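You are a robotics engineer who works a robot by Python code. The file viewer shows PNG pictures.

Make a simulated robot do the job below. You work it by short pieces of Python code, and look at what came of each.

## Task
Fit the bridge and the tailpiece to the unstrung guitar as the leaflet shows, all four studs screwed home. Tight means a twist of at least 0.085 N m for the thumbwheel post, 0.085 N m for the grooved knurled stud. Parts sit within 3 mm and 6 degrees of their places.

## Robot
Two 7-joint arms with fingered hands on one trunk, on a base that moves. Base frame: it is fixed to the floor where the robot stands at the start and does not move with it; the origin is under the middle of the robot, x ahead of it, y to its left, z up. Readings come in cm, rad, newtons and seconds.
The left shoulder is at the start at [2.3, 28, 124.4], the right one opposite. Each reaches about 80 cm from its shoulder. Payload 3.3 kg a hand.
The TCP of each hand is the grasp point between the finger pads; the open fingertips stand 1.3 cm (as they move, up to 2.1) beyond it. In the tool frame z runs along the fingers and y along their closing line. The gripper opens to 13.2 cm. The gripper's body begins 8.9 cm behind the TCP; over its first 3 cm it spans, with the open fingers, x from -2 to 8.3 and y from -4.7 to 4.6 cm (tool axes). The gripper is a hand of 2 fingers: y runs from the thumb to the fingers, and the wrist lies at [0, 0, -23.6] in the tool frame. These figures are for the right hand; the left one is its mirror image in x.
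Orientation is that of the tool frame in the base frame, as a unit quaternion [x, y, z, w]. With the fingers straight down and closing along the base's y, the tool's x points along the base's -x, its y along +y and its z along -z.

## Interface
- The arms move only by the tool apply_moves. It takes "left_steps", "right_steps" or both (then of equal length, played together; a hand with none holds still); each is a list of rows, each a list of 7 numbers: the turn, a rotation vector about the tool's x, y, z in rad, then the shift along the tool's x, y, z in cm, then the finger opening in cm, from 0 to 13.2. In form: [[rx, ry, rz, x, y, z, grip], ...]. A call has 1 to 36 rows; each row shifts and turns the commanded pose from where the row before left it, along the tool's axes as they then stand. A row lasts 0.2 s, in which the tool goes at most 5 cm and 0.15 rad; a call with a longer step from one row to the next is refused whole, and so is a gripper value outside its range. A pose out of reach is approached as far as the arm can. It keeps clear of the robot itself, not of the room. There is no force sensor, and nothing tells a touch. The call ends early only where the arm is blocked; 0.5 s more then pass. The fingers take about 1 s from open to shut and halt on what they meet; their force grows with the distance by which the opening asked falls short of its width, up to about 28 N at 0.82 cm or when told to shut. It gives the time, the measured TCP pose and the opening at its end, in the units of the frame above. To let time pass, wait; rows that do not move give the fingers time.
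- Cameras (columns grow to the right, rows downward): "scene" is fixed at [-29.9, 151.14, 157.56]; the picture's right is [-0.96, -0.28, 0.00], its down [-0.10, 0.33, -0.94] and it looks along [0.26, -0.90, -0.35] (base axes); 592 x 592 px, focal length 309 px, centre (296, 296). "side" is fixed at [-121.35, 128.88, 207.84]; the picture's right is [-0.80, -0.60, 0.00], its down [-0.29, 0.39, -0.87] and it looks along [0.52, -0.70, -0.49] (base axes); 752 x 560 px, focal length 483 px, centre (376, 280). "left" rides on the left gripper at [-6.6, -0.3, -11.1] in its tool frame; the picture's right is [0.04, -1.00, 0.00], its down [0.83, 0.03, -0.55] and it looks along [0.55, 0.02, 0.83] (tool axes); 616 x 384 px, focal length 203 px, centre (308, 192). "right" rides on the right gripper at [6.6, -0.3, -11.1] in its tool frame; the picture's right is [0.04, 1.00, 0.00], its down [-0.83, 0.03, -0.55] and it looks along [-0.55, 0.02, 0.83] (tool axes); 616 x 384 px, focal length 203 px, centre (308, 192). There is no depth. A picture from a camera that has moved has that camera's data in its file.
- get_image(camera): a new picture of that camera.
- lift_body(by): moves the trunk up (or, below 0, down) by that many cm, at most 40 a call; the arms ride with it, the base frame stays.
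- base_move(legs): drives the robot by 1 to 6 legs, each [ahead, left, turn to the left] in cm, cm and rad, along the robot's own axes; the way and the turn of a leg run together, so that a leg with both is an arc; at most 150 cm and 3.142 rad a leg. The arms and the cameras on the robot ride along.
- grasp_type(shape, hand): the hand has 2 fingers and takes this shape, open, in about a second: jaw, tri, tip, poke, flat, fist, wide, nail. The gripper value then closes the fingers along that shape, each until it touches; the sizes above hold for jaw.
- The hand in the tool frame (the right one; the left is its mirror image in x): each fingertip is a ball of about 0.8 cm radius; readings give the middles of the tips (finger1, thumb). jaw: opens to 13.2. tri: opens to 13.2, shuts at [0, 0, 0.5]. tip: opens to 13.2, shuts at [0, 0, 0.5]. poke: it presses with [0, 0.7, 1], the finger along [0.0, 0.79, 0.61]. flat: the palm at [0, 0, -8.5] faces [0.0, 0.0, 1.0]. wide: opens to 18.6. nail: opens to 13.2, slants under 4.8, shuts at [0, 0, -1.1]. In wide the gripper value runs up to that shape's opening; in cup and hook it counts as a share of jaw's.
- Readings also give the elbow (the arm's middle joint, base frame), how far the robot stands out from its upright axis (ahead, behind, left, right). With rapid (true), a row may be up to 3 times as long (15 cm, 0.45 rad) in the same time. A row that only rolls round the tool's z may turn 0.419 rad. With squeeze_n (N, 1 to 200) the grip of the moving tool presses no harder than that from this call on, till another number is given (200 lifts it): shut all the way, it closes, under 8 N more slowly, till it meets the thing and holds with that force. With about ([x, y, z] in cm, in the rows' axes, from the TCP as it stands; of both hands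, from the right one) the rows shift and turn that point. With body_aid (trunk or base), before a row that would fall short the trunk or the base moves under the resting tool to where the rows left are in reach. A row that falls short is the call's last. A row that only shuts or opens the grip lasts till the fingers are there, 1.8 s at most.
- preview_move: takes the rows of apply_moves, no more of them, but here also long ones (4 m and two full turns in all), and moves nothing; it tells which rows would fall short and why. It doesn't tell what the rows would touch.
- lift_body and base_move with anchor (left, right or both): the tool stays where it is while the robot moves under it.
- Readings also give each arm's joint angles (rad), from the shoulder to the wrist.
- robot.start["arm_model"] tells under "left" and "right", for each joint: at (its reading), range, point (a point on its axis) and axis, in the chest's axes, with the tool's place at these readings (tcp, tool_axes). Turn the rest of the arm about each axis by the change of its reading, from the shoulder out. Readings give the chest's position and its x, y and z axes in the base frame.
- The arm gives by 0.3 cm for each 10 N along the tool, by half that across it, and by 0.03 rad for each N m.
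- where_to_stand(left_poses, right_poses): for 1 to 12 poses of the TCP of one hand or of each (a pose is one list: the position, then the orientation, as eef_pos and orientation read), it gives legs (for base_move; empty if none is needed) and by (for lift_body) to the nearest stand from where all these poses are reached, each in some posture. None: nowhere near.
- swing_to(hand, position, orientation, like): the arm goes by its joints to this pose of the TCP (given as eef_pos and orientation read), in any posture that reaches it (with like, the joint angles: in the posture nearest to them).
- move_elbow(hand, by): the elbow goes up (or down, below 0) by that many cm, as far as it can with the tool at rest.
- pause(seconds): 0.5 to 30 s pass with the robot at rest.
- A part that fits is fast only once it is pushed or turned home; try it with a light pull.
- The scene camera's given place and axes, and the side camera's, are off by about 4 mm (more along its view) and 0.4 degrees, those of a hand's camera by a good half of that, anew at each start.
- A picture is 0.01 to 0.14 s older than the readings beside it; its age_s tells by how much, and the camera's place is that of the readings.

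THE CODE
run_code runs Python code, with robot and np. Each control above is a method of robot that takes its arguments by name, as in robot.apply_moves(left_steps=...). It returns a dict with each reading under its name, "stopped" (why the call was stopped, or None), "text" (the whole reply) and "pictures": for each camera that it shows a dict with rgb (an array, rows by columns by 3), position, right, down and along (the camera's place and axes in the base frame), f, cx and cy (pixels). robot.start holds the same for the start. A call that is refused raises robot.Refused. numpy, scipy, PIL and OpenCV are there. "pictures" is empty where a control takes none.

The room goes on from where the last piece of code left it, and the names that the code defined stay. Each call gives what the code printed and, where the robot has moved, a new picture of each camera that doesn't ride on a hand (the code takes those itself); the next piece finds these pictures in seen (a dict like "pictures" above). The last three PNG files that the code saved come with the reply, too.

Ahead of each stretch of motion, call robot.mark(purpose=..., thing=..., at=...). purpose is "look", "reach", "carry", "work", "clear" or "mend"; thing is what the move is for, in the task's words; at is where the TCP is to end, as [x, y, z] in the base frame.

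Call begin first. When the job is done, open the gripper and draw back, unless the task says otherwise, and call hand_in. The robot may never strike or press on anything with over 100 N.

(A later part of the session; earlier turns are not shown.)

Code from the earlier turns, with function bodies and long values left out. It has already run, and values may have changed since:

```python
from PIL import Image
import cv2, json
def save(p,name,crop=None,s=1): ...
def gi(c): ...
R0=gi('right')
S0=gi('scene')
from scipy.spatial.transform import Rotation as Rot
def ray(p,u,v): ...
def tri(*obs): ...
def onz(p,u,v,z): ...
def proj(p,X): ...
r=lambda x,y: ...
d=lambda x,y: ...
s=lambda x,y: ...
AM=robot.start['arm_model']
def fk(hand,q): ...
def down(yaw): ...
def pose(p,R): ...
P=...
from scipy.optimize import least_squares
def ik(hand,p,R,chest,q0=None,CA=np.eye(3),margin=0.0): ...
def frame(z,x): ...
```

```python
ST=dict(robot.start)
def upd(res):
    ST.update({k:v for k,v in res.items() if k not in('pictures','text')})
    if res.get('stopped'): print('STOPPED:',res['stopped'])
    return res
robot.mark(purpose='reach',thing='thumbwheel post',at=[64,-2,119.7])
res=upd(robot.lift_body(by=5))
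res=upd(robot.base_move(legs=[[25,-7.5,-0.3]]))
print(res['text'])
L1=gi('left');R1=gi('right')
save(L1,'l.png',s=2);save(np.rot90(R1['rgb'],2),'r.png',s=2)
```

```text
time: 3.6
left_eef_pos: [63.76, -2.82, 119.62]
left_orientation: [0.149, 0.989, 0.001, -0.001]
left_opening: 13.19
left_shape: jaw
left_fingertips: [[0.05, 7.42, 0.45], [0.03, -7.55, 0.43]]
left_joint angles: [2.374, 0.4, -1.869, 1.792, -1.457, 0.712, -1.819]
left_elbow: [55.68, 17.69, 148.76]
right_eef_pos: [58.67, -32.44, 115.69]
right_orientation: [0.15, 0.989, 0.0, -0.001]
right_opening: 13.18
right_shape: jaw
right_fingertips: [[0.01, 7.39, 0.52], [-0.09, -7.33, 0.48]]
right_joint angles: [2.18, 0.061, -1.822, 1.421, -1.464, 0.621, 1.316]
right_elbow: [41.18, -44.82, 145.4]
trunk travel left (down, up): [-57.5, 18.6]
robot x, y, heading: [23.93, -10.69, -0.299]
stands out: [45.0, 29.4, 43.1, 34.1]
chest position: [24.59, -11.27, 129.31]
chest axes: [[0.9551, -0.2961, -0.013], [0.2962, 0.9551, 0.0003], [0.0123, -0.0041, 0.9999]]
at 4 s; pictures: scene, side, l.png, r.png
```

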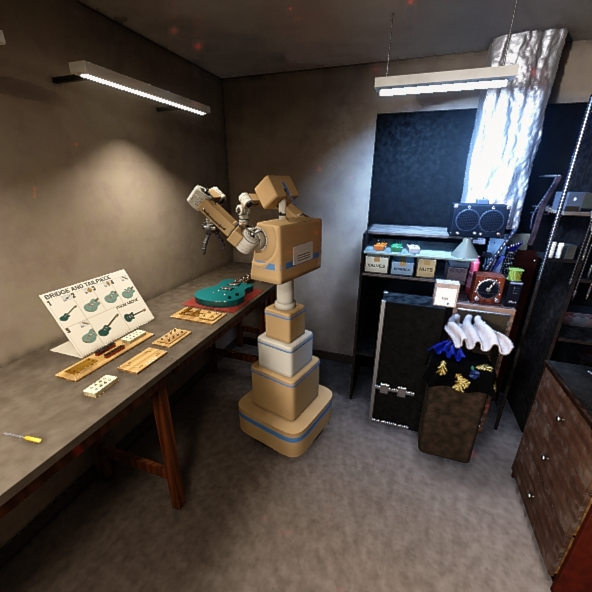

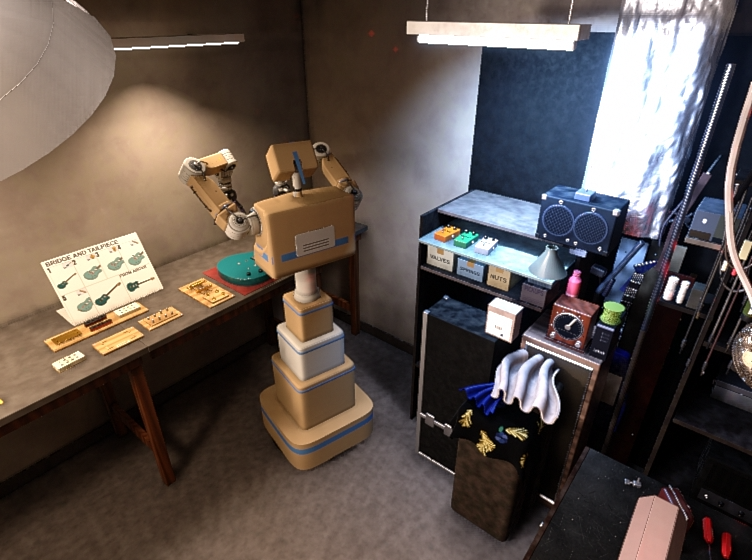

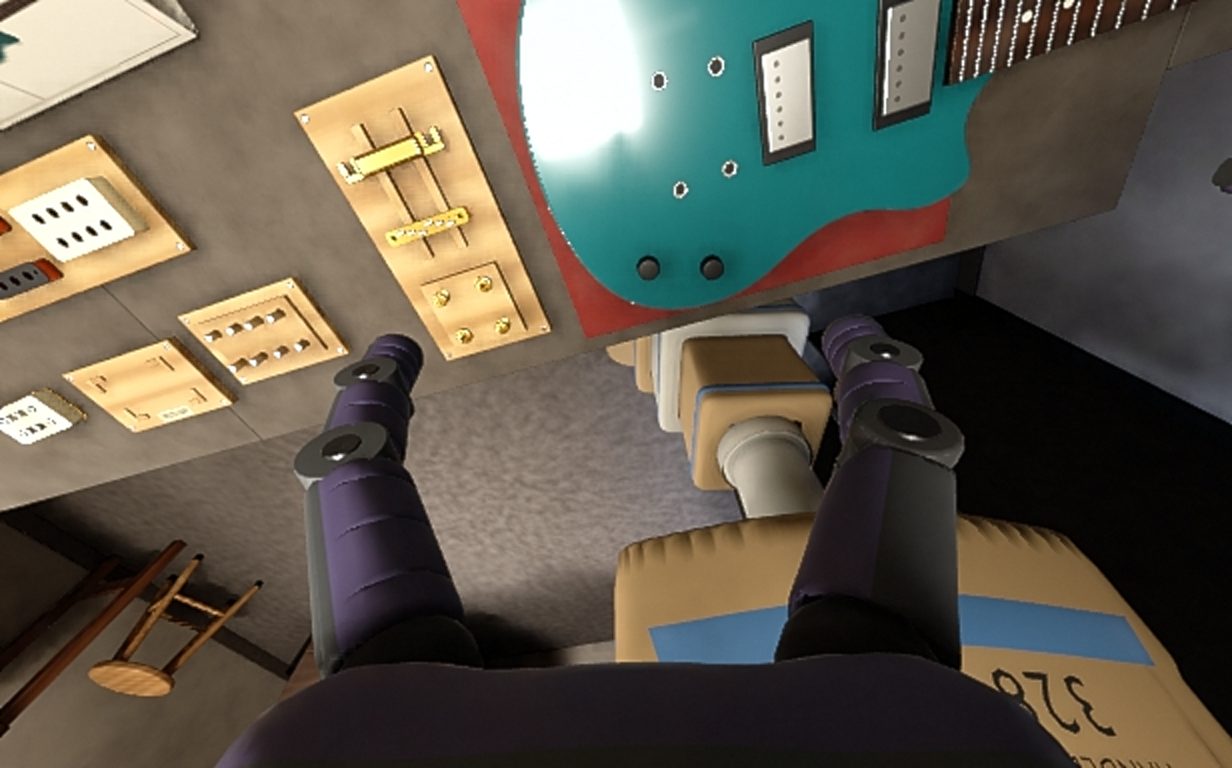

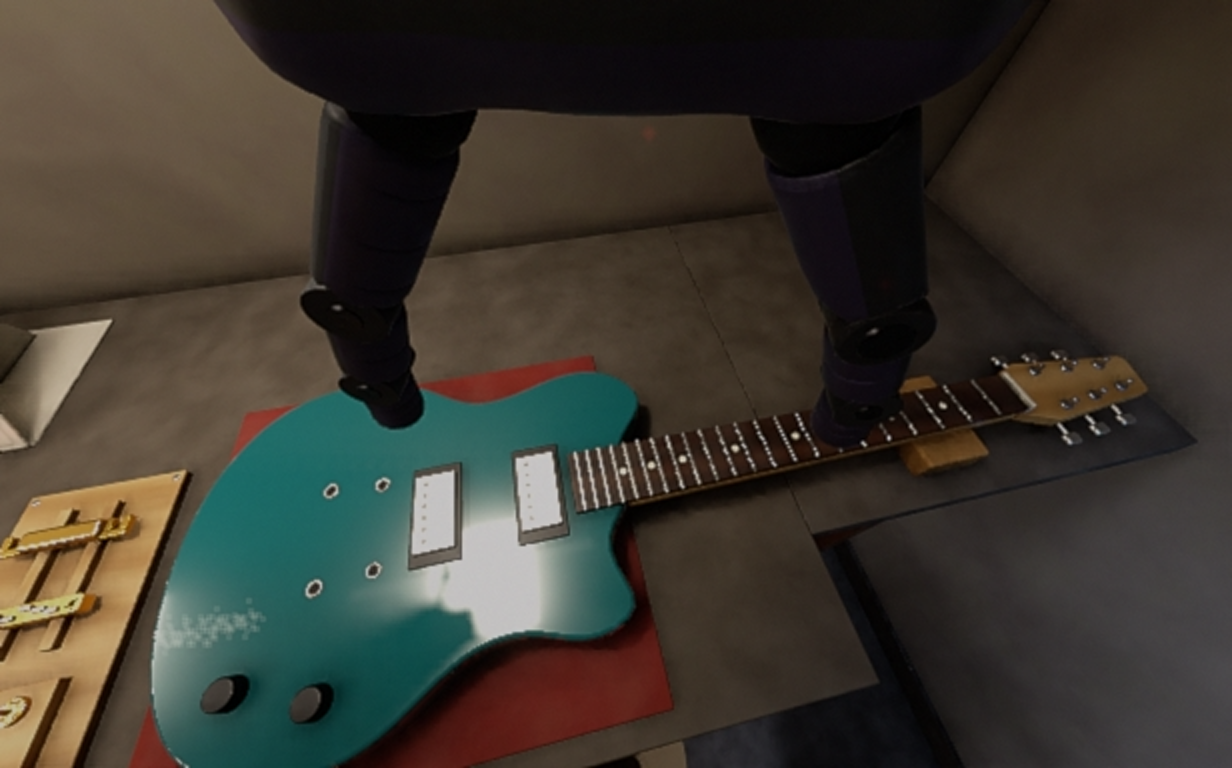

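```python
save(L1,'l.png',(135,20,285,190),7)
l=lambda x,y:(L1,x/2,y/2)
r1=lambda x,y:(R1,616-x/2,384-y/2)
for nm,a,b,c in (('tail far',(659,80),(331,490),(1235,523)),('post far',(716,66),(382,484),(1313,531)),('tail near',(680,189),(314,588),(1223,627)),('post near',(729,168),(373,570),(1308,628))):
    print(nm,tri(l(*a),r1(*b)),tri(l(*a),r1(*b),r(*c)))
print('tray corner screw',tri(l(429,67),r1(180,475),r(976,486)))
save(np.rot90(R1['rgb'],2),'r.png',(0,220,120,384),7)
```

```text
tail far (array([70.94 , -8.971, 90.855]), [0.02, 0.02]) (array([70.949, -8.949, 90.503]), [0.05, 0.2, 0.18])
post far (array([ 70.317, -13.396,  90.846]), [0.04, 0.04]) (array([ 70.313, -13.425,  90.574]), [0.02, 0.18, 0.16])
tail near (array([62.78 , -8.563, 90.822]), [0.01, 0.01]) (array([62.724, -8.574, 90.52 ]), [0.01, 0.2, 0.19])
post near (array([ 62.965, -13.02 ,  90.783]), [0.01, 0.01]) (array([ 62.906, -13.045,  90.455]), [0.03, 0.21, 0.19])
tray corner screw (array([78.671,  8.919, 86.533]), [0.2, 0.23, 0.12])
at 4 s; pictures: l.png, r.png
```

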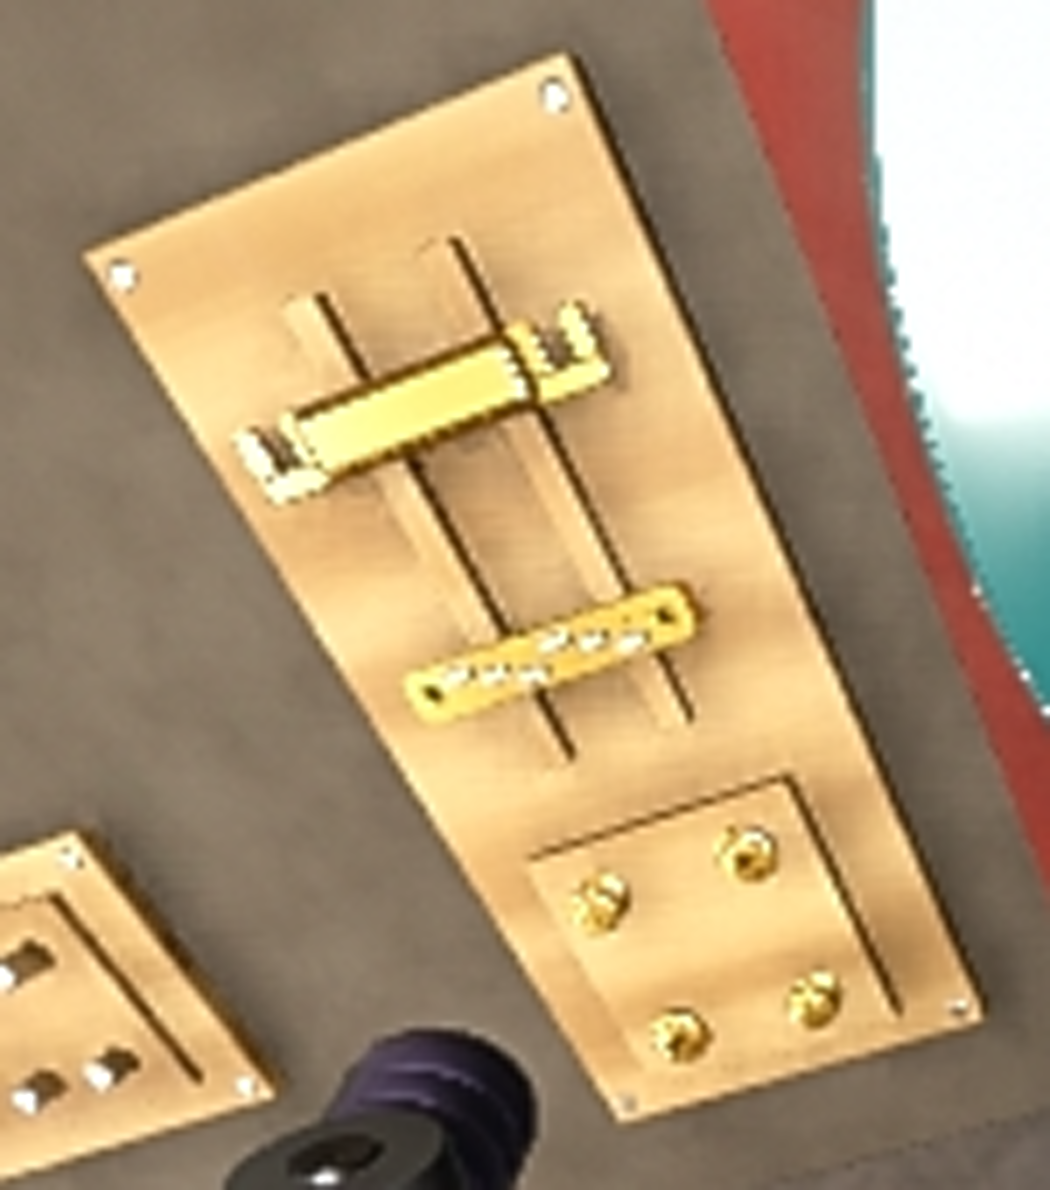

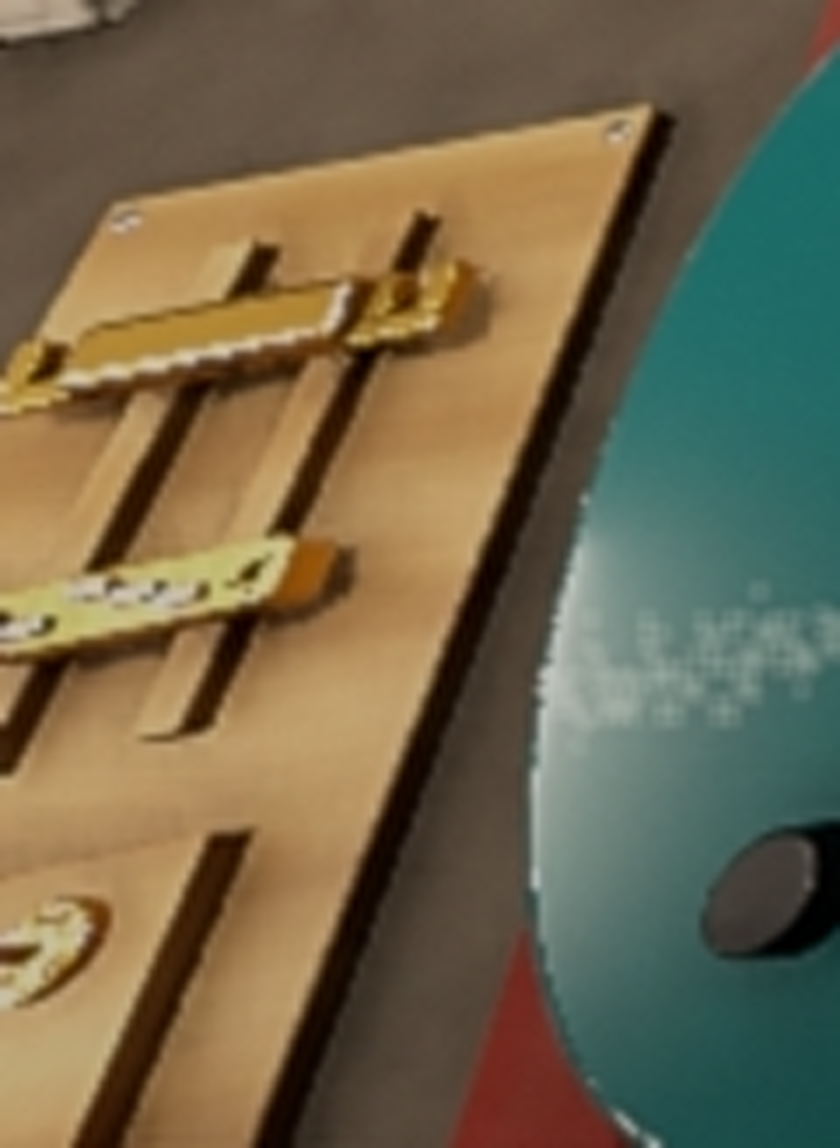

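```python
from scipy.spatial.transform import Slerp
def meas(h): return np.array(ST[h+'_eef_pos'],float),Rot.from_quat(ST[h+'_orientation'])
CMD={h:[*meas(h),13.2] for h in('left','right')}
def rows_from(h,poses):
    p,R,g=CMD[h];rows=[]
    for (p2,R2,g2) in poses:
        rows.append([*map(float,(R.inv()*R2).as_rotvec()),*map(float,R.inv().apply(np.array(p2)-p)),float(g2)])
        p,R=np.array(p2,float),R2
    return rows
def path(h,wps,vl=4.0,vr=0.14,n=None,ease=True,rnd=0.0):
    """waypoints (p,R,grip) -> list of row poses, eased at both ends, corners rounded"""
    P=[CMD[h][0]]+[np.array(w[0],float) for w in wps];Rs=[CMD[h][1]]+[w[1] for w in wps];G=[CMD[h][2]]+[w[2] for w in wps]
    T=[0]
    for i in range(len(wps)):
        v=wps[i][3] if len(wps[i])>3 else vl
        T.append(T[-1]+max(np.linalg.norm(P[i+1]-P[i])/v,(Rs[i].inv()*Rs[i+1]).magnitude()/vr,1e-3))
    T=np.array(T);tot=T[-1]
    if n is None: n=int(np.ceil(tot))+(1 if ease and tot>1.5 else 0)
    w=np.ones(n)
    if ease and n>2: w[0]=w[-1]=0.5
    ts=np.minimum(np.cumsum(w)/w.sum()*tot,tot)
    sl=Slerp(T,Rot.concatenate(Rs));P=np.array(P)
    pp=lambda t:np.array([np.interp(t,T,P[:,k]) for k in range(3)])
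    out=[]
    for t in ts:
        a=min(rnd,t,tot-t)
        out.append((np.mean([pp(t+x) for x in np.linspace(-a,a,7)],0),sl(t),float(np.interp(t,T,G))))
    return out
def run(left=None,right=None,show=True,**kw):
    d={h:p for h,p in(('left',left),('right',right)) if p}
    n=max(len(p) for p in d.values())
    for h in d: d[h]=list(d[h])+[d[h][-1]]*(n-len(d[h]))
    for i in range(0,n,36):
        res=upd(robot.apply_moves(**{h+'_steps':rows_from(h,p[i:i+36]) for h,p in d.items()},**kw))
        for h,p in d.items(): CMD[h]=list(p[i:i+36][-1]);CMD[h][0]=np.array(CMD[h][0],float)
        if res.get('stopped'): print(res['text']);break
    if show:
        for h in d: rep(h)
    return res
def rep(h='left'):
    p,R=meas(h)
    print(h,'t',ST['time'],'pos',p,'err',p-CMD[h][0],'roterr',(R*CMD[h][1].inv()).as_rotvec(),'open',ST[h+'_opening'],'q',ST[h+'_joint angles'])
def prev(left=None,right=None):
    d={h:p for h,p in(('left',left),('right',right)) if p}
    n=max(len(p) for p in d.values())
    for h in d: d[h]=list(d[h])+[d[h][-1]]*(n-len(d[h]))
    print(n,'rows:',robot.preview_move(**{h+'_steps':rows_from(h,p) for h,p in d.items()})['text'])
print('leaflet BR',onz(L1,197/2,35/2,86),onz(L1,2/2,128/2,86))
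a=np.radians(53.5)
Rv=Rot.from_euler('z',-0.07)*frame([np.cos(a),0,-np.sin(a)],[1,0,1])
pl=path('left',[([72,18,116],Rot.from_euler('y',-0.15)*down(1.4),13.2),([89.5,38,106.7],Rv,13.2)],rnd=3)
prev(left=pl)
CH=np.array(ST['chest position']);CA=np.array(ST['chest axes']).T
print(ik('left',[89.5,38,106.7],Rv,CH,CA=CA,q0=[1.6,.8,-2,1,-1,0,1]))
```

```text
leaflet BR [86.976 26.423 86.   ] [88.09  49.419 86.   ]
26 rows: every row is in reach
left fingertips at the last pose, as now bent (base frame): [[89.1, 30.7, 106.4], [90.1, 45.6, 106.4]]
(array([ 1.623,  1.346, -1.533,  1.148, -1.01 , -0.039,  0.014]), np.float64(3.183206839324995e-05))
at 4 s; pictures: scene, side
```

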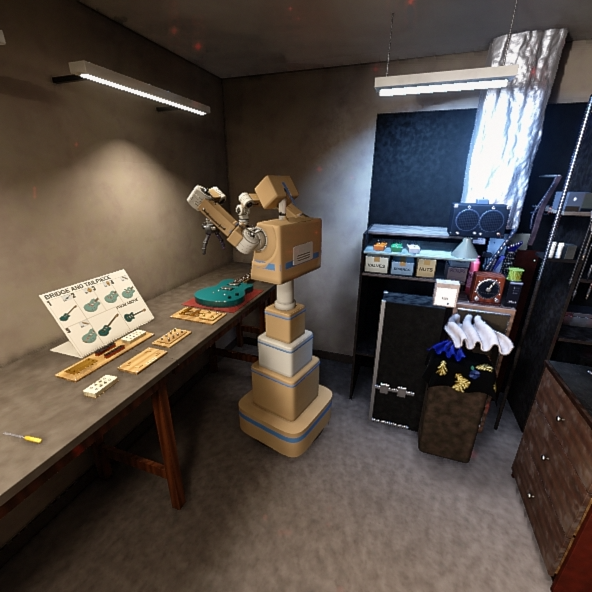

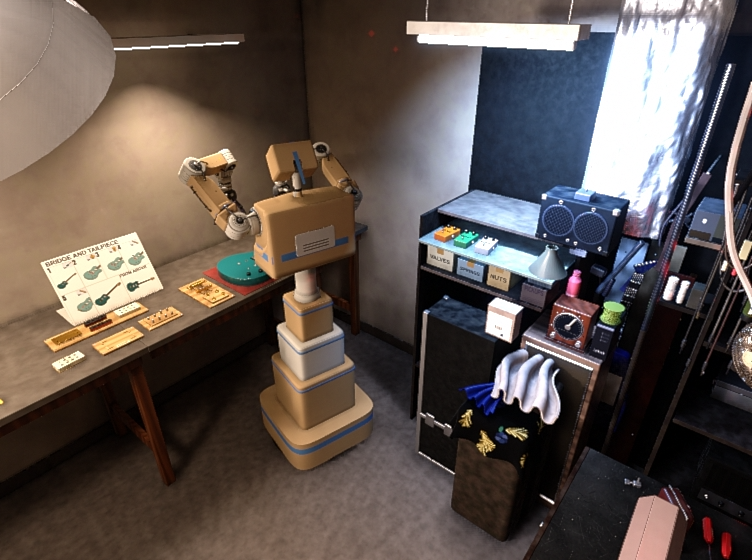

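```python
robot.mark(purpose='look',thing='leaflet',at=[89.5,38,106.7])
run(left=pl)
L2=gi('left')
save(np.rot90(L2['rgb'],2),'l.png',s=2.5)
save(np.rot90(L2['rgb'],2),'l2.png',(200,90,420,384),5)
```

```text
left t 10.2 pos [ 89.24  38.08 106.64] err [-0.26  0.08 -0.06] roterr [-0.001  0.004  0.004] open 13.19 q [2.098, 1.33, -2.183, 1.223, -0.876, 0.061, 0.164]
at 10 s; pictures: scene, side, l.png, l2.png
```

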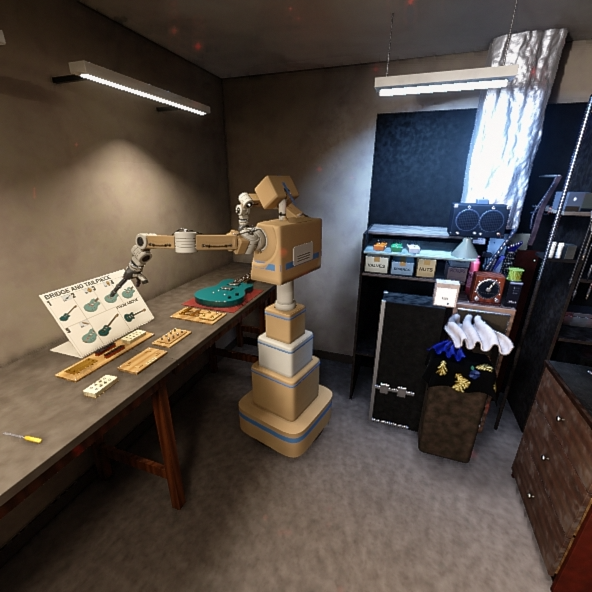

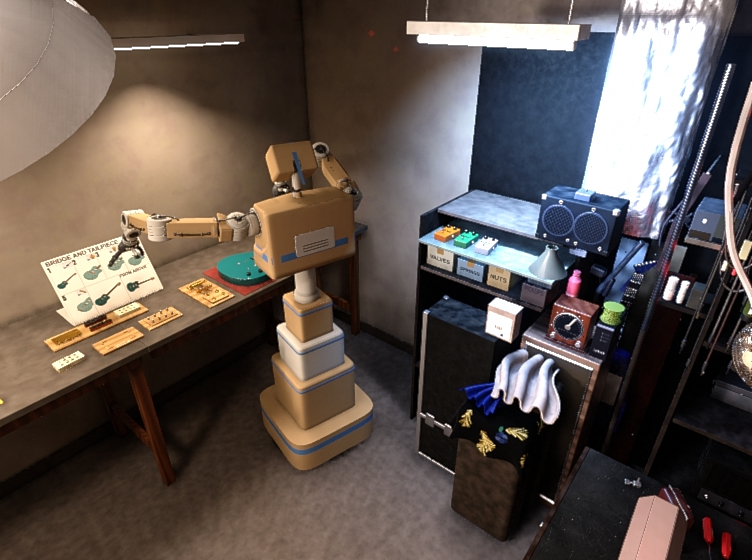

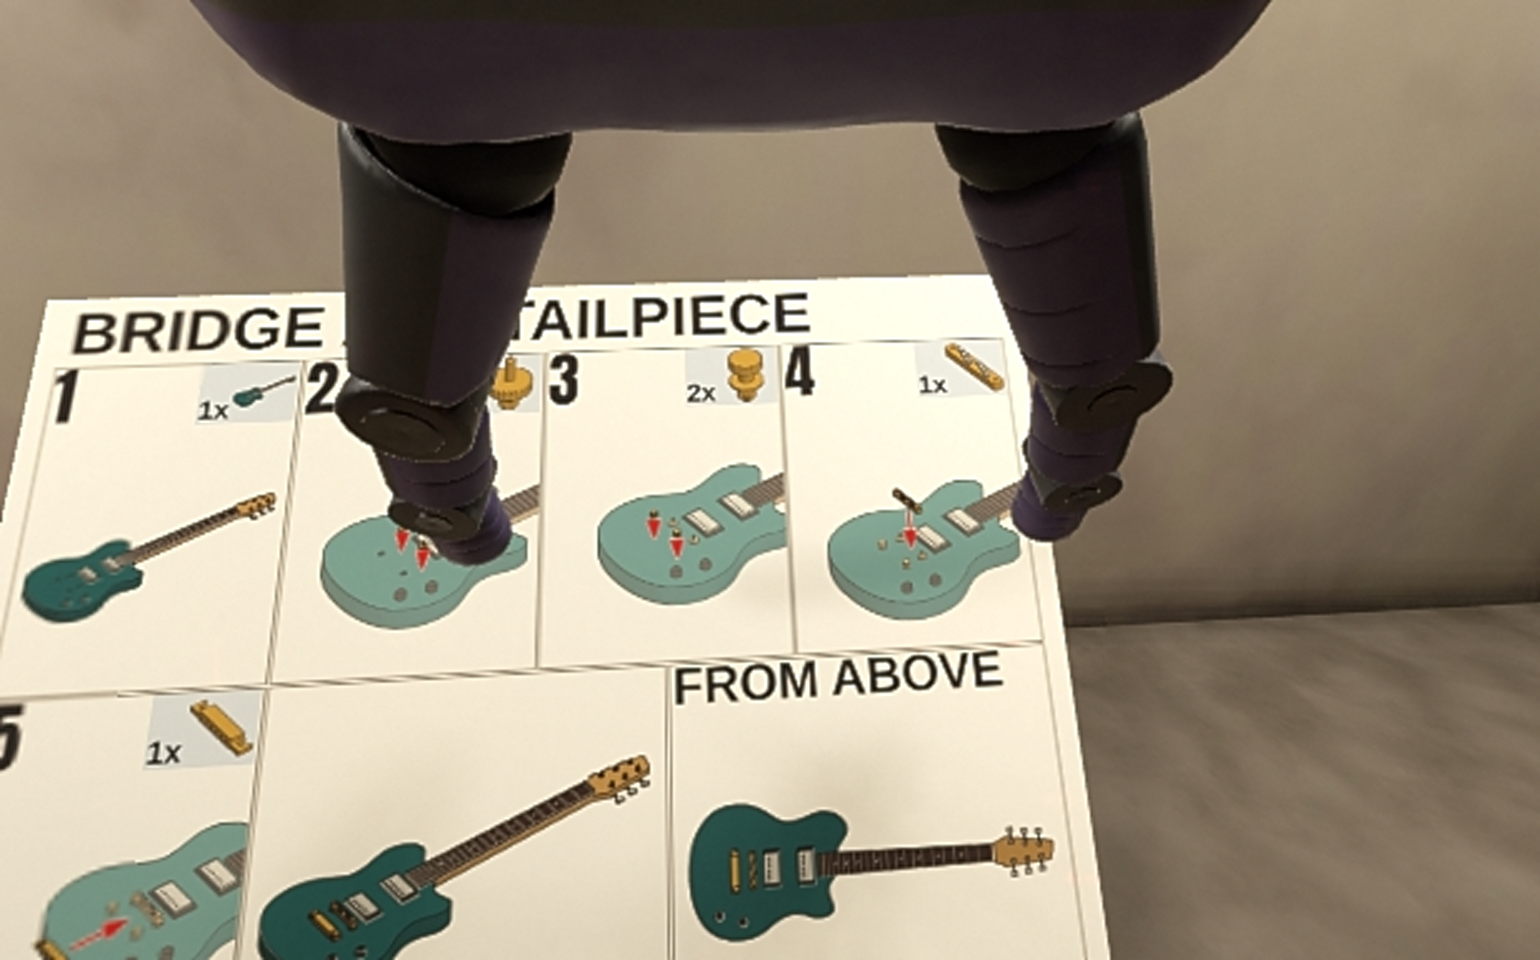

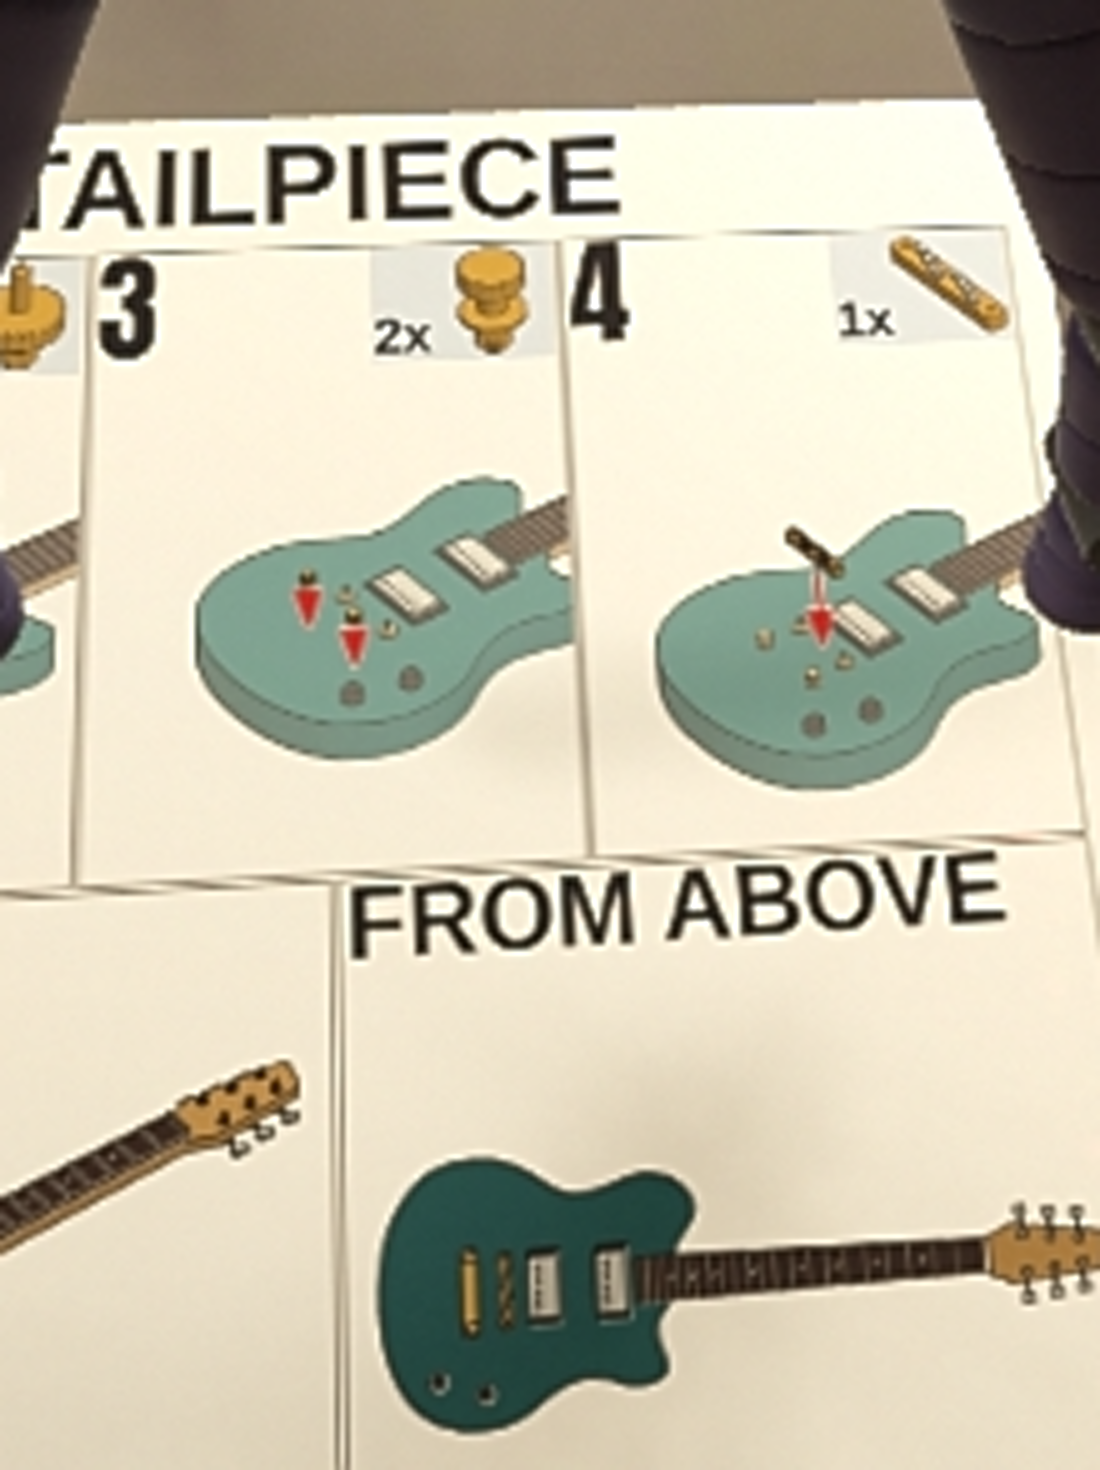

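```python
im=np.rot90(L2['rgb'],2)
def crop(im,c,s): return cv2.resize(np.ascontiguousarray(im[c[1]:c[3],c[0]:c[2]]),None,fx=s,fy=s,interpolation=cv2.INTER_CUBIC)
def sheet(ims,name,cols=3):
    h=max(i.shape[0] for i in ims);w=max(i.shape[1] for i in ims);rows=(len(ims)+cols-1)//cols
    S=np.zeros((rows*h,min(cols,len(ims))*w,3),np.uint8)
    for k,i in enumerate(ims): S[k//cols*h:k//cols*h+i.shape[0],k%cols*w:k%cols*w+i.shape[1]]=i
    Image.fromarray(S).save(name)
sheet([crop(im,(188,136,224,172),12),crop(im,(280,133,316,169),12),crop(im,(372,130,408,166),12),crop(im,(70,274,106,310),12),crop(im,(284,330,320,366),12),crop(im,(116,348,152,384),12)],'a.png')
```

```text
at 10 s; pictures: a.png
```

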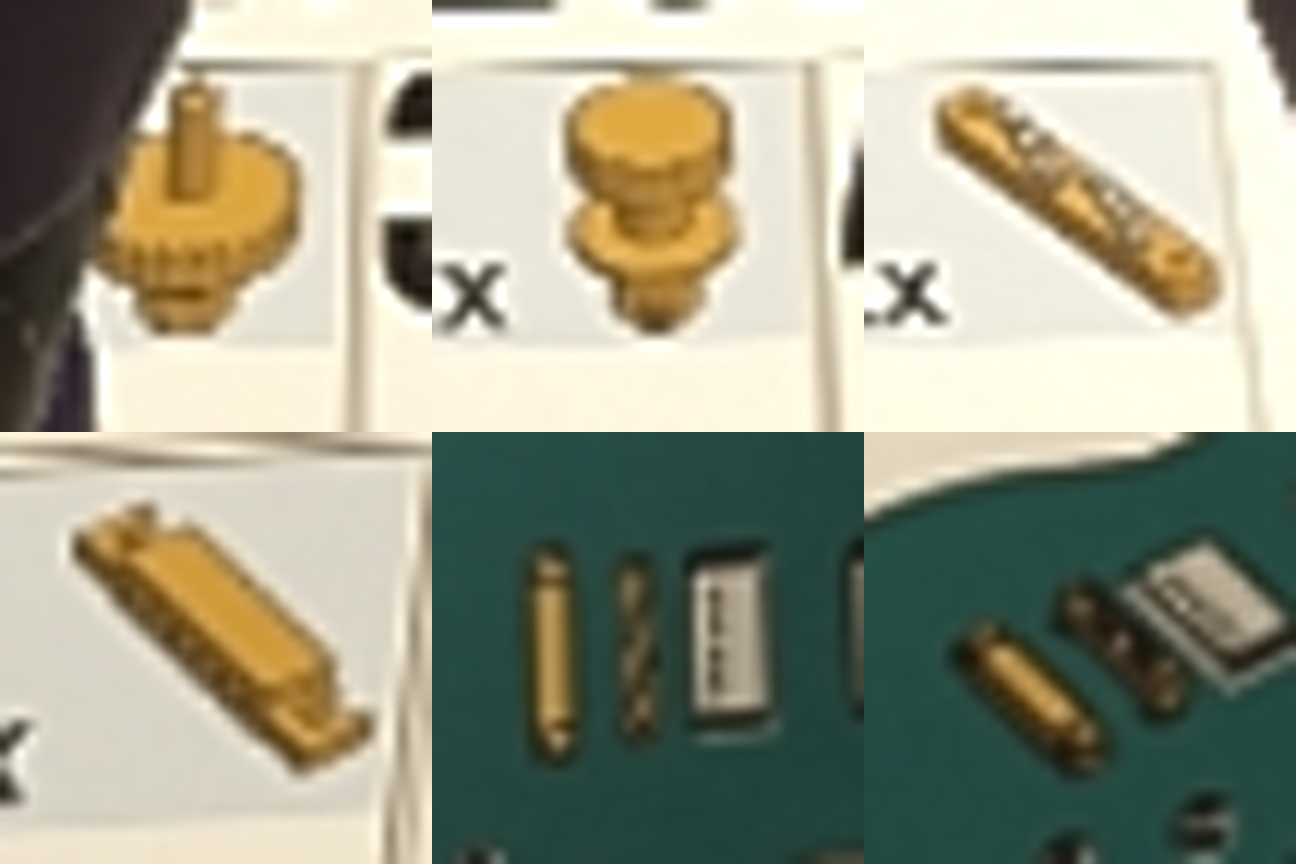

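```python
for x,y in ((598,905),(747,853),(680,1035),(813,997)): print(onz(L1,135+x/7,20+y/7,88.3))
VIEWS={}
def snap(name,c='left'):
    p=gi(c);p['tcp'],p['R']=meas(c);p['cam']=c;p['tips']=ST[c+'_fingertips'];VIEWS[name]=p;return p
robot.mark(purpose='reach',thing='thumbwheel post',at=[58,15,89])
pl=path('left',[([71,17,98],down(np.pi+0.15),10.0)])
run(left=pl)
L3=snap('L3')
save(np.rot90(L3['rgb'],2),'l.png',s=2.5)
```

```text
[60.427 18.865 88.3  ]
[60.352 13.579 88.3  ]
[55.577 18.847 88.3  ]
[55.334 14.002 88.3  ]
left t 12.9 pos [70.77 17.08 98.06] err [-0.23  0.08  0.06] roterr [ 0.    -0.004  0.004] open 9.84 q [1.911, 0.991, -2.08, 1.803, -1.304, 0.117, 1.236]
at 13 s; pictures: scene, side, l.png
```

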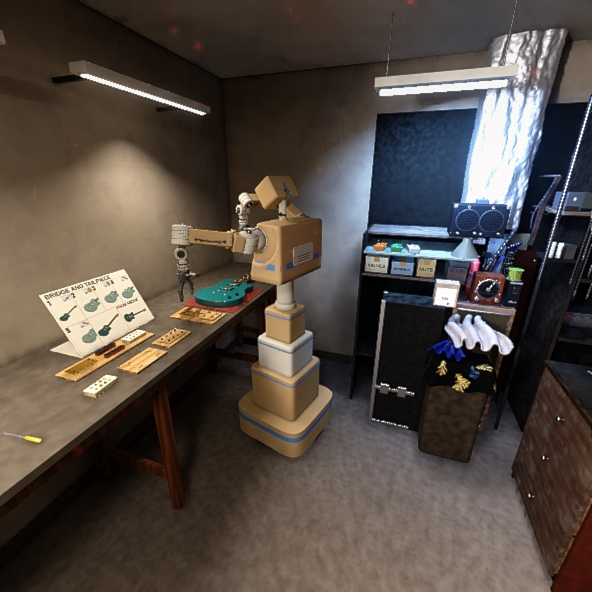

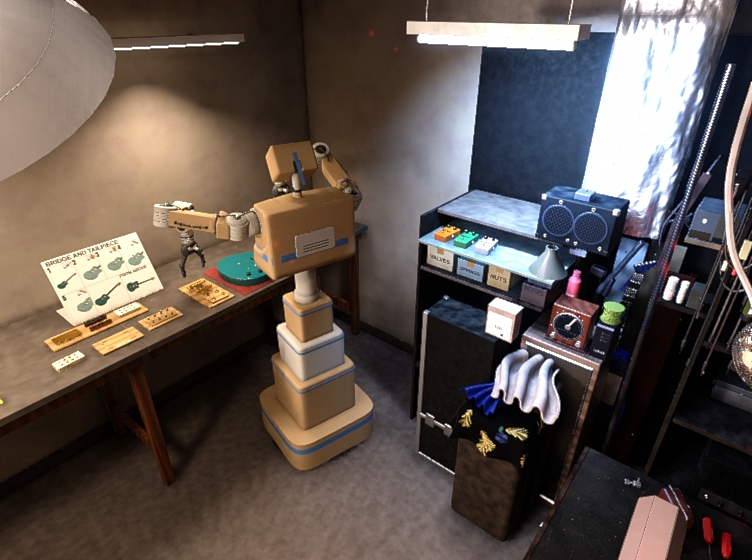

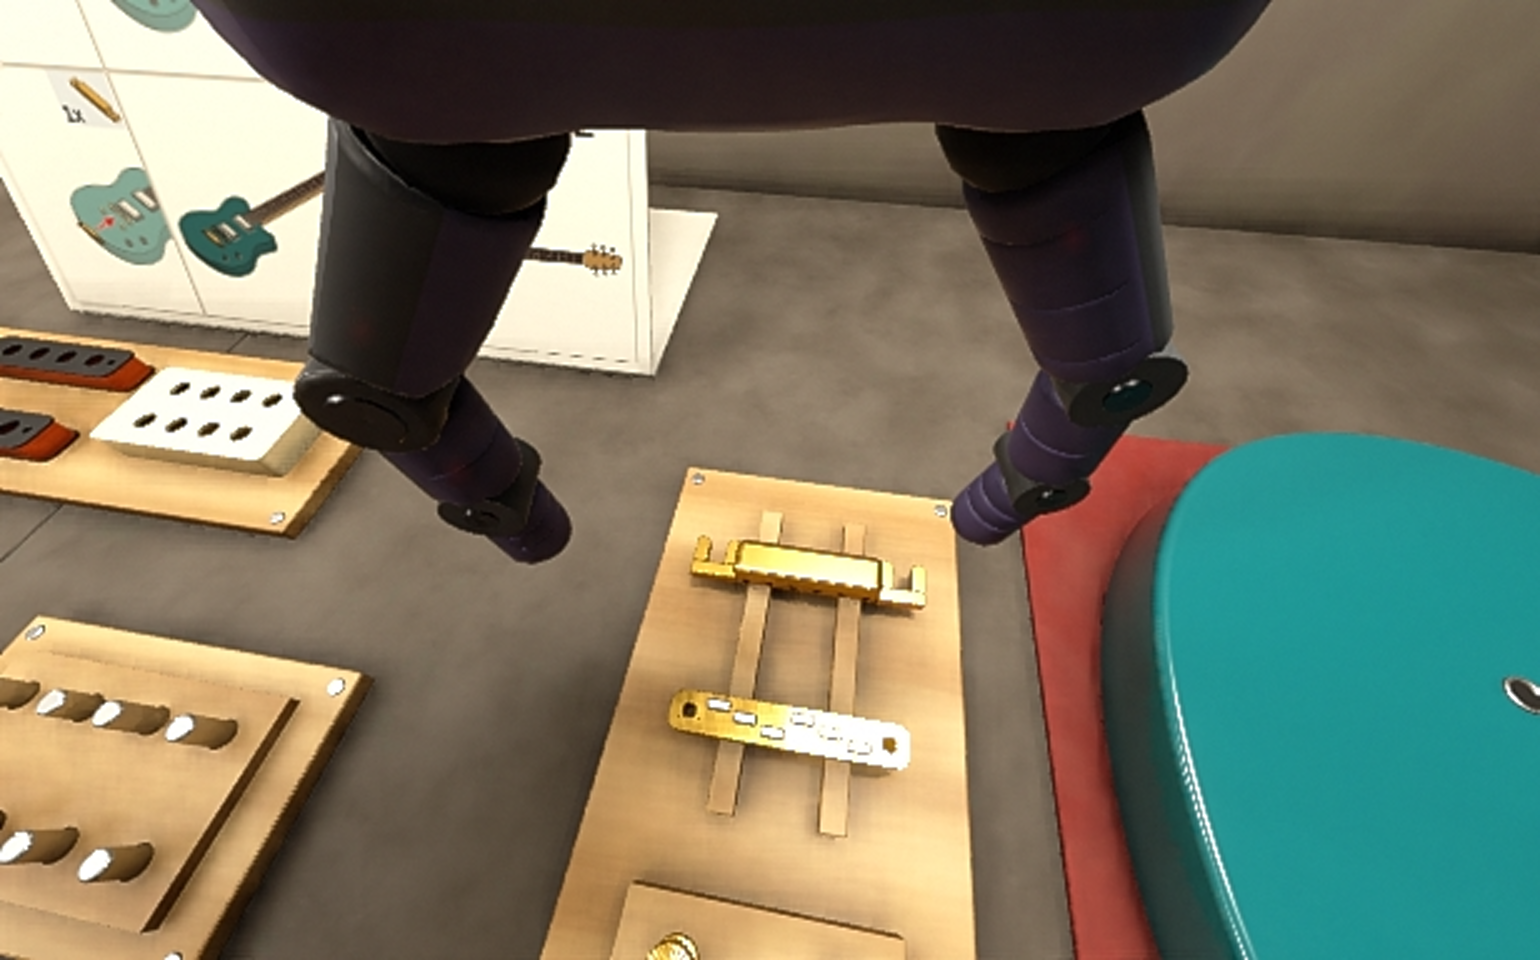

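```python
CMD['left'][0],CMD['left'][1]=meas('left')
robot.mark(purpose='reach',thing='thumbwheel post',at=[60.3,13.6,89])
pl=path('left',[([60.0,13.8,93.5],down(np.pi+0.7),5.0)])
run(left=pl)
L4=snap('L4')
save(np.rot90(L4['rgb'],2),'l.png',s=2.5)
save(np.rot90(L4['rgb'],2),'l2.png',(180,170,420,384),5)
print(ST['left_fingertips'])
```

```text
left t 14.4 pos [60.   13.98 93.59] err [0.   0.18 0.09] roterr [ 0.002  0.007 -0.008] open 5.12 q [1.742, 1.028, -2.037, 2.264, -1.265, -0.136, 2.189]
[[-0.02, 3.35, 0.5], [-0.05, -3.45, 0.42]]
at 14 s; pictures: scene, side, l.png, l2.png
```

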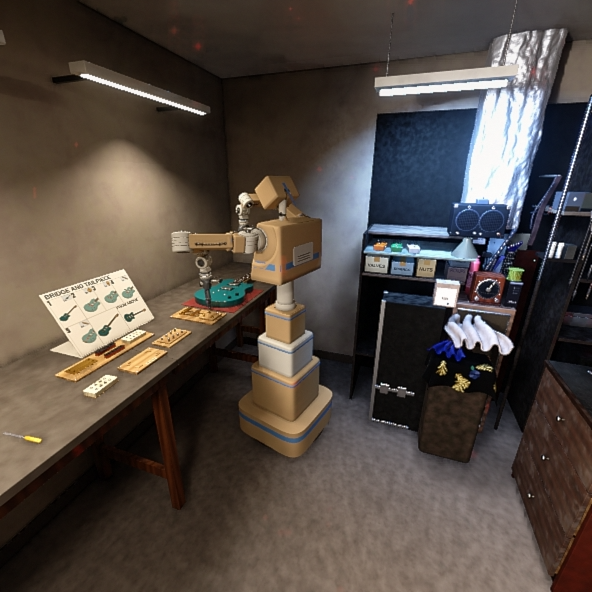

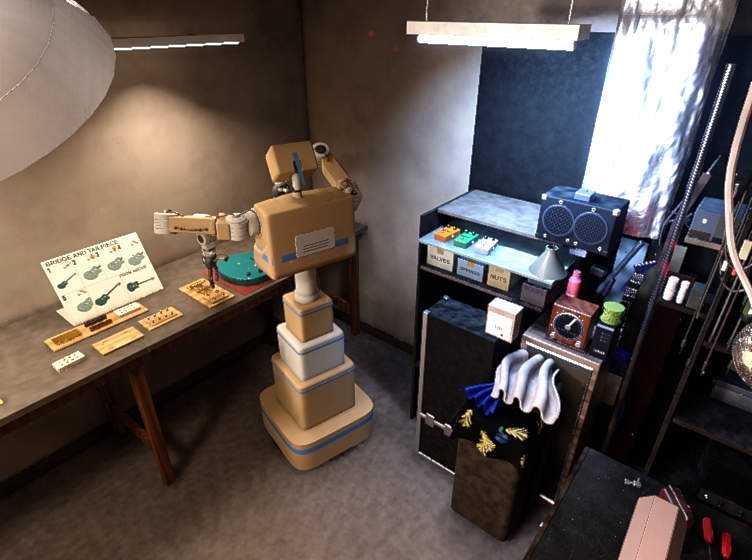

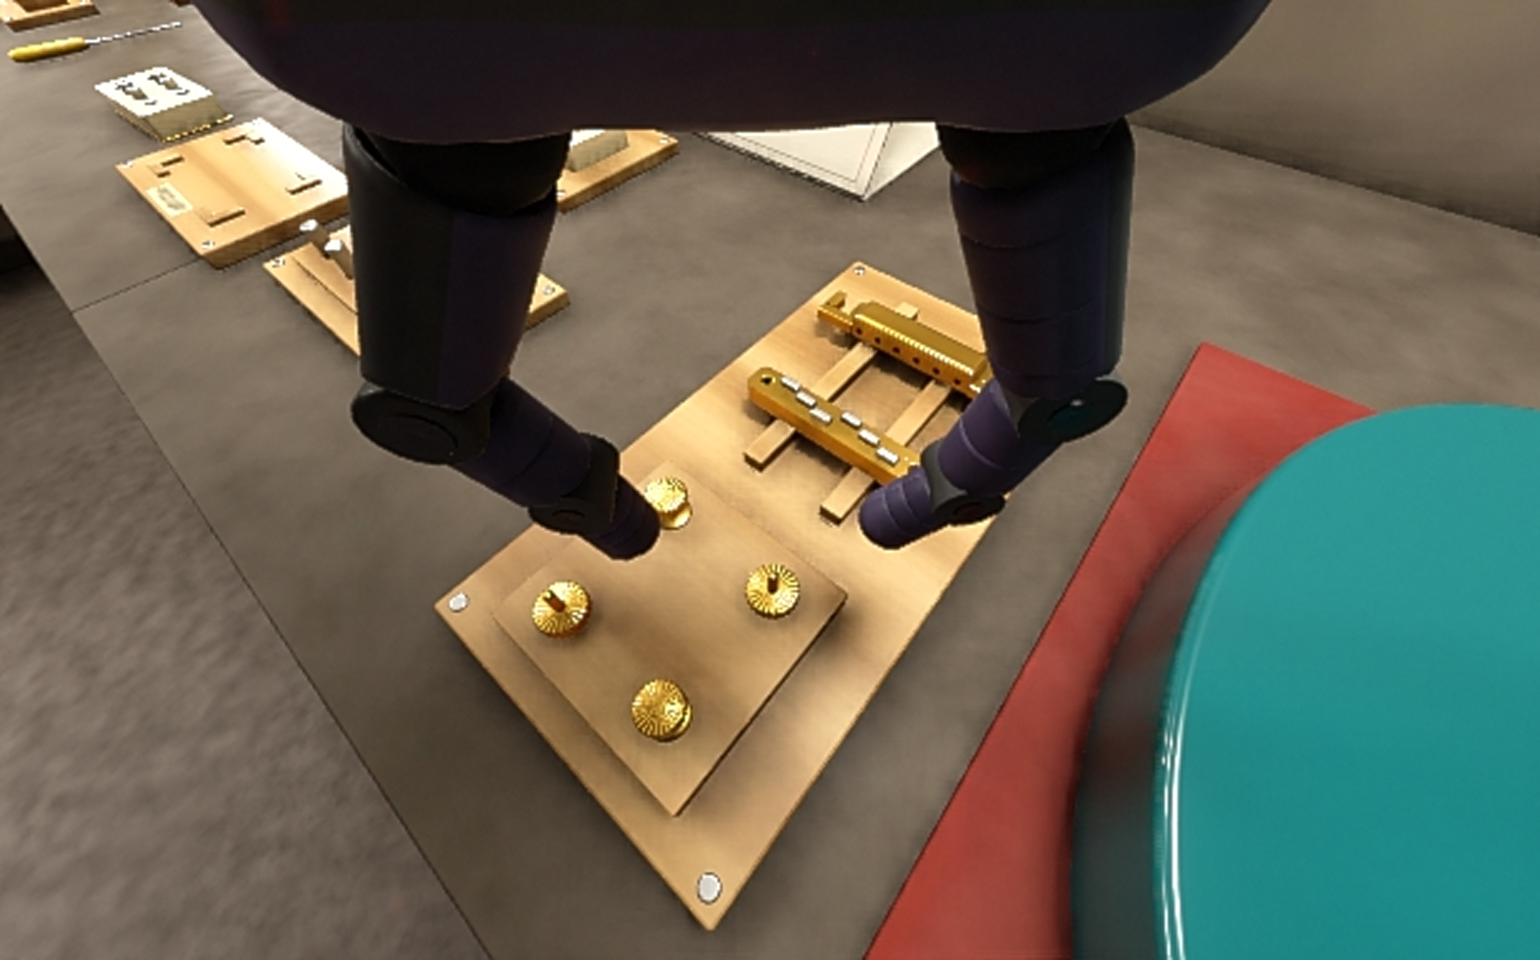

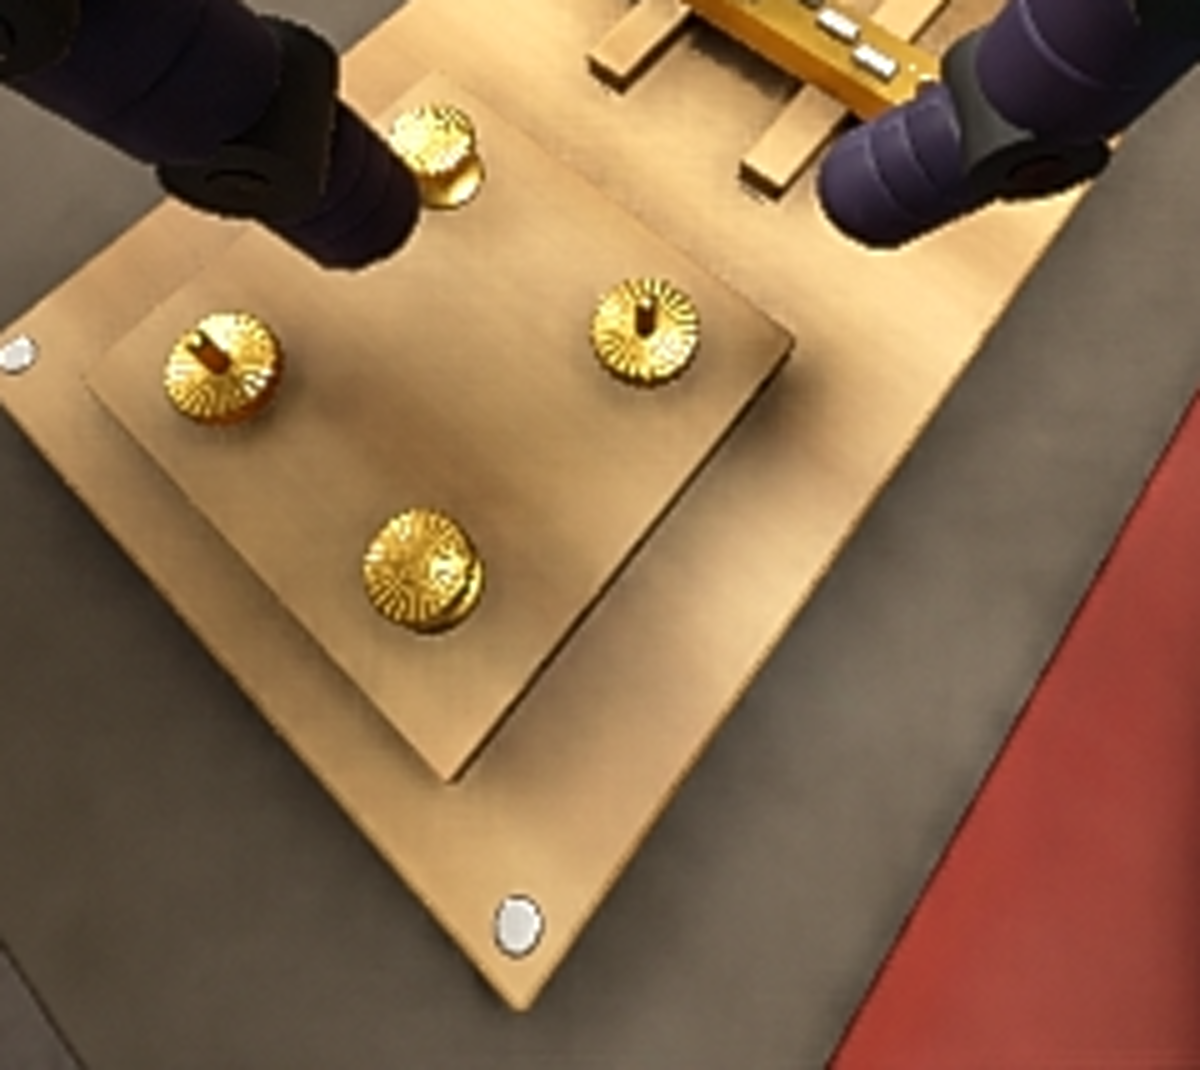

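```python
L1['tcp'],L1['R'],L1['cam']=np.array([63.76,-2.82,119.62]),Rot.from_quat([0.149,0.989,0.001,-0.001]),'left'
R1['cam']='right';R0['cam']='right'
VIEWS['L1']=L1;VIEWS['R1']=R1
for k in('L3','L4'):
    p=VIEWS[k];print(k,p['R'].inv().apply(p['position']-p['tcp']),p['R'].inv().apply(np.array([p['right'],p['down'],p['along']])).ravel(),p['position'],p['right'])
rr=lambda p,x,y,s=2.5:(p,616-x/s,384-y/s)
PT={}
PT['sFR']=tri(l(429,67),rr(L3,940,511))[0]
PT['sFL']=tri(l(305,119),rr(L3,698,480),rr(L4,859,271))[0]
PT['sNL']=tri(l(449,356),rr(L4,458,602))[0]
PT['sNR']=tri(l(545,328),rr(L4,708,887))[0]
PT['pFR']=tri(l(291,286),rr(L3,336,686),rr(L4,549,290))[0]
PT['pNR']=tri(l(341,350),rr(L4,279,262))[0]
PT['pFL']=tri(l(185,319),rr(L3,36,632))[0]
PT['qNR']=tri(l(181,246),rr(L3,277,518))[0]
PT['TF']=np.array([70.94,-8.97,90.85]);PT['PF']=np.array([70.32,-13.40,90.85]);PT['TN']=np.array([62.78,-8.56,90.82]);PT['PN']=np.array([62.965,-13.02,90.8])
for k,v in PT.items(): print(k,v)
def blob(p,uv,rad,mode):
    im=p['rgb'].astype(float);uv=np.array(uv,float)
    for it in range(4):
        x0,y0=int(uv[0]),int(uv[1]);R_=int(rad+4)
        if x0-R_<0 or y0-R_<0 or x0+R_>=616 or y0+R_>=384:
            R_=min(x0,y0,615-x0,383-y0)
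            if R_<rad: return None
        sub=im[y0-R_:y0+R_+1,x0-R_:x0+R_+1];yy,xx=np.mgrid[y0-R_:y0+R_+1,x0-R_:x0+R_+1]+0.5
        d_=np.hypot(xx-uv[0],yy-uv[1])
        c=(sub[...,0]-sub[...,2]) if mode=='wood' else (sub[...,1]+sub[...,2])/2-sub[...,0]
        bg=np.percentile(c[(d_>rad-0.5)&(d_<rad+1.5)],60)
        w=np.clip((1-c/bg-0.2)/0.6,0,1)*(d_<rad)
        if w.sum()<1: return None
        uv=np.array([(w*xx).sum(),(w*yy).sum()])/w.sum()
    return uv
def patch(p,uv,hw=12,s=8,marks=(),label=''):
    M=np.array([[s,0,-(uv[0]-hw-0.5)*s-0.5],[0,s,-(uv[1]-hw-0.5)*s-0.5]],float)
    im=cv2.warpAffine(p['rgb'],M,(2*hw*s,2*hw*s),flags=cv2.INTER_CUBIC)
    for m in marks:
        q=(np.array(m)-uv+hw)*s
        cv2.drawMarker(im,(int(q[0]),int(q[1])),(255,0,0),cv2.MARKER_CROSS,8,1)
    cv2.putText(im,label,(2,12),0,0.45,(255,255,0),1)
    return im
OBS=[];ims=[]
vis={'L1':list(PT),'R1':['sFR','sFL','TF','PF','TN','PN'],'L3':['sFR','sFL','pFR','pFL','qNR','TF'],'L4':['sFL','sNL','sNR','pFR','pNR']}
for v,ks in vis.items():
    p=VIEWS[v]
    for k in ks:
        uv=proj(p,PT[k]);dep=(PT[k]-p['position'])@p['along'];bush=k[0] in 'TP'
        b=blob(p,uv,(0.62 if bush else 0.3)*203/dep*(1.25 if bush else 1.1)+1.0,'teal' if bush else 'wood')
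        if b is None: print('none',v,k);continue
        OBS.append((v,k,b));ims.append(patch(p,b,marks=[b],label=v+k))
sheet(ims,'a.png',7)
```

```text
L3 [ -6.476  -0.109 -11.166] [ 0.041 -0.999  0.     0.833  0.034 -0.552  0.552  0.023  0.834] [ 64.31  16.19 109.2 ] [-0.113  0.994 -0.   ]
L4 [ -6.653  -0.146 -11.101] [ 0.038 -0.999  0.001  0.834  0.031 -0.551  0.551  0.022  0.834] [ 54.86   9.83 104.72] [-0.608  0.794  0.005]
sFR [78.454  8.989 86.588]
sFL [79.014 21.825 86.53 ]
sNL [52.859 23.623 85.785]
sNR [52.349 10.287 85.997]
pFR [66.926 35.018 86.494]
pNR [58.533 29.554 94.539]
pFL [67.827 52.335 84.63 ]
qNR [74.479 43.452 85.879]
TF [70.94 -8.97 90.85]
PF [ 70.32 -13.4   90.85]
TN [62.78 -8.56 90.82]
PN [ 62.965 -13.02   90.8  ]
none L1 sNL
none L1 sNR
none L1 pNR
none L1 pFL
none R1 sFR
none L3 TF
at 14 s; pictures: a.png
```

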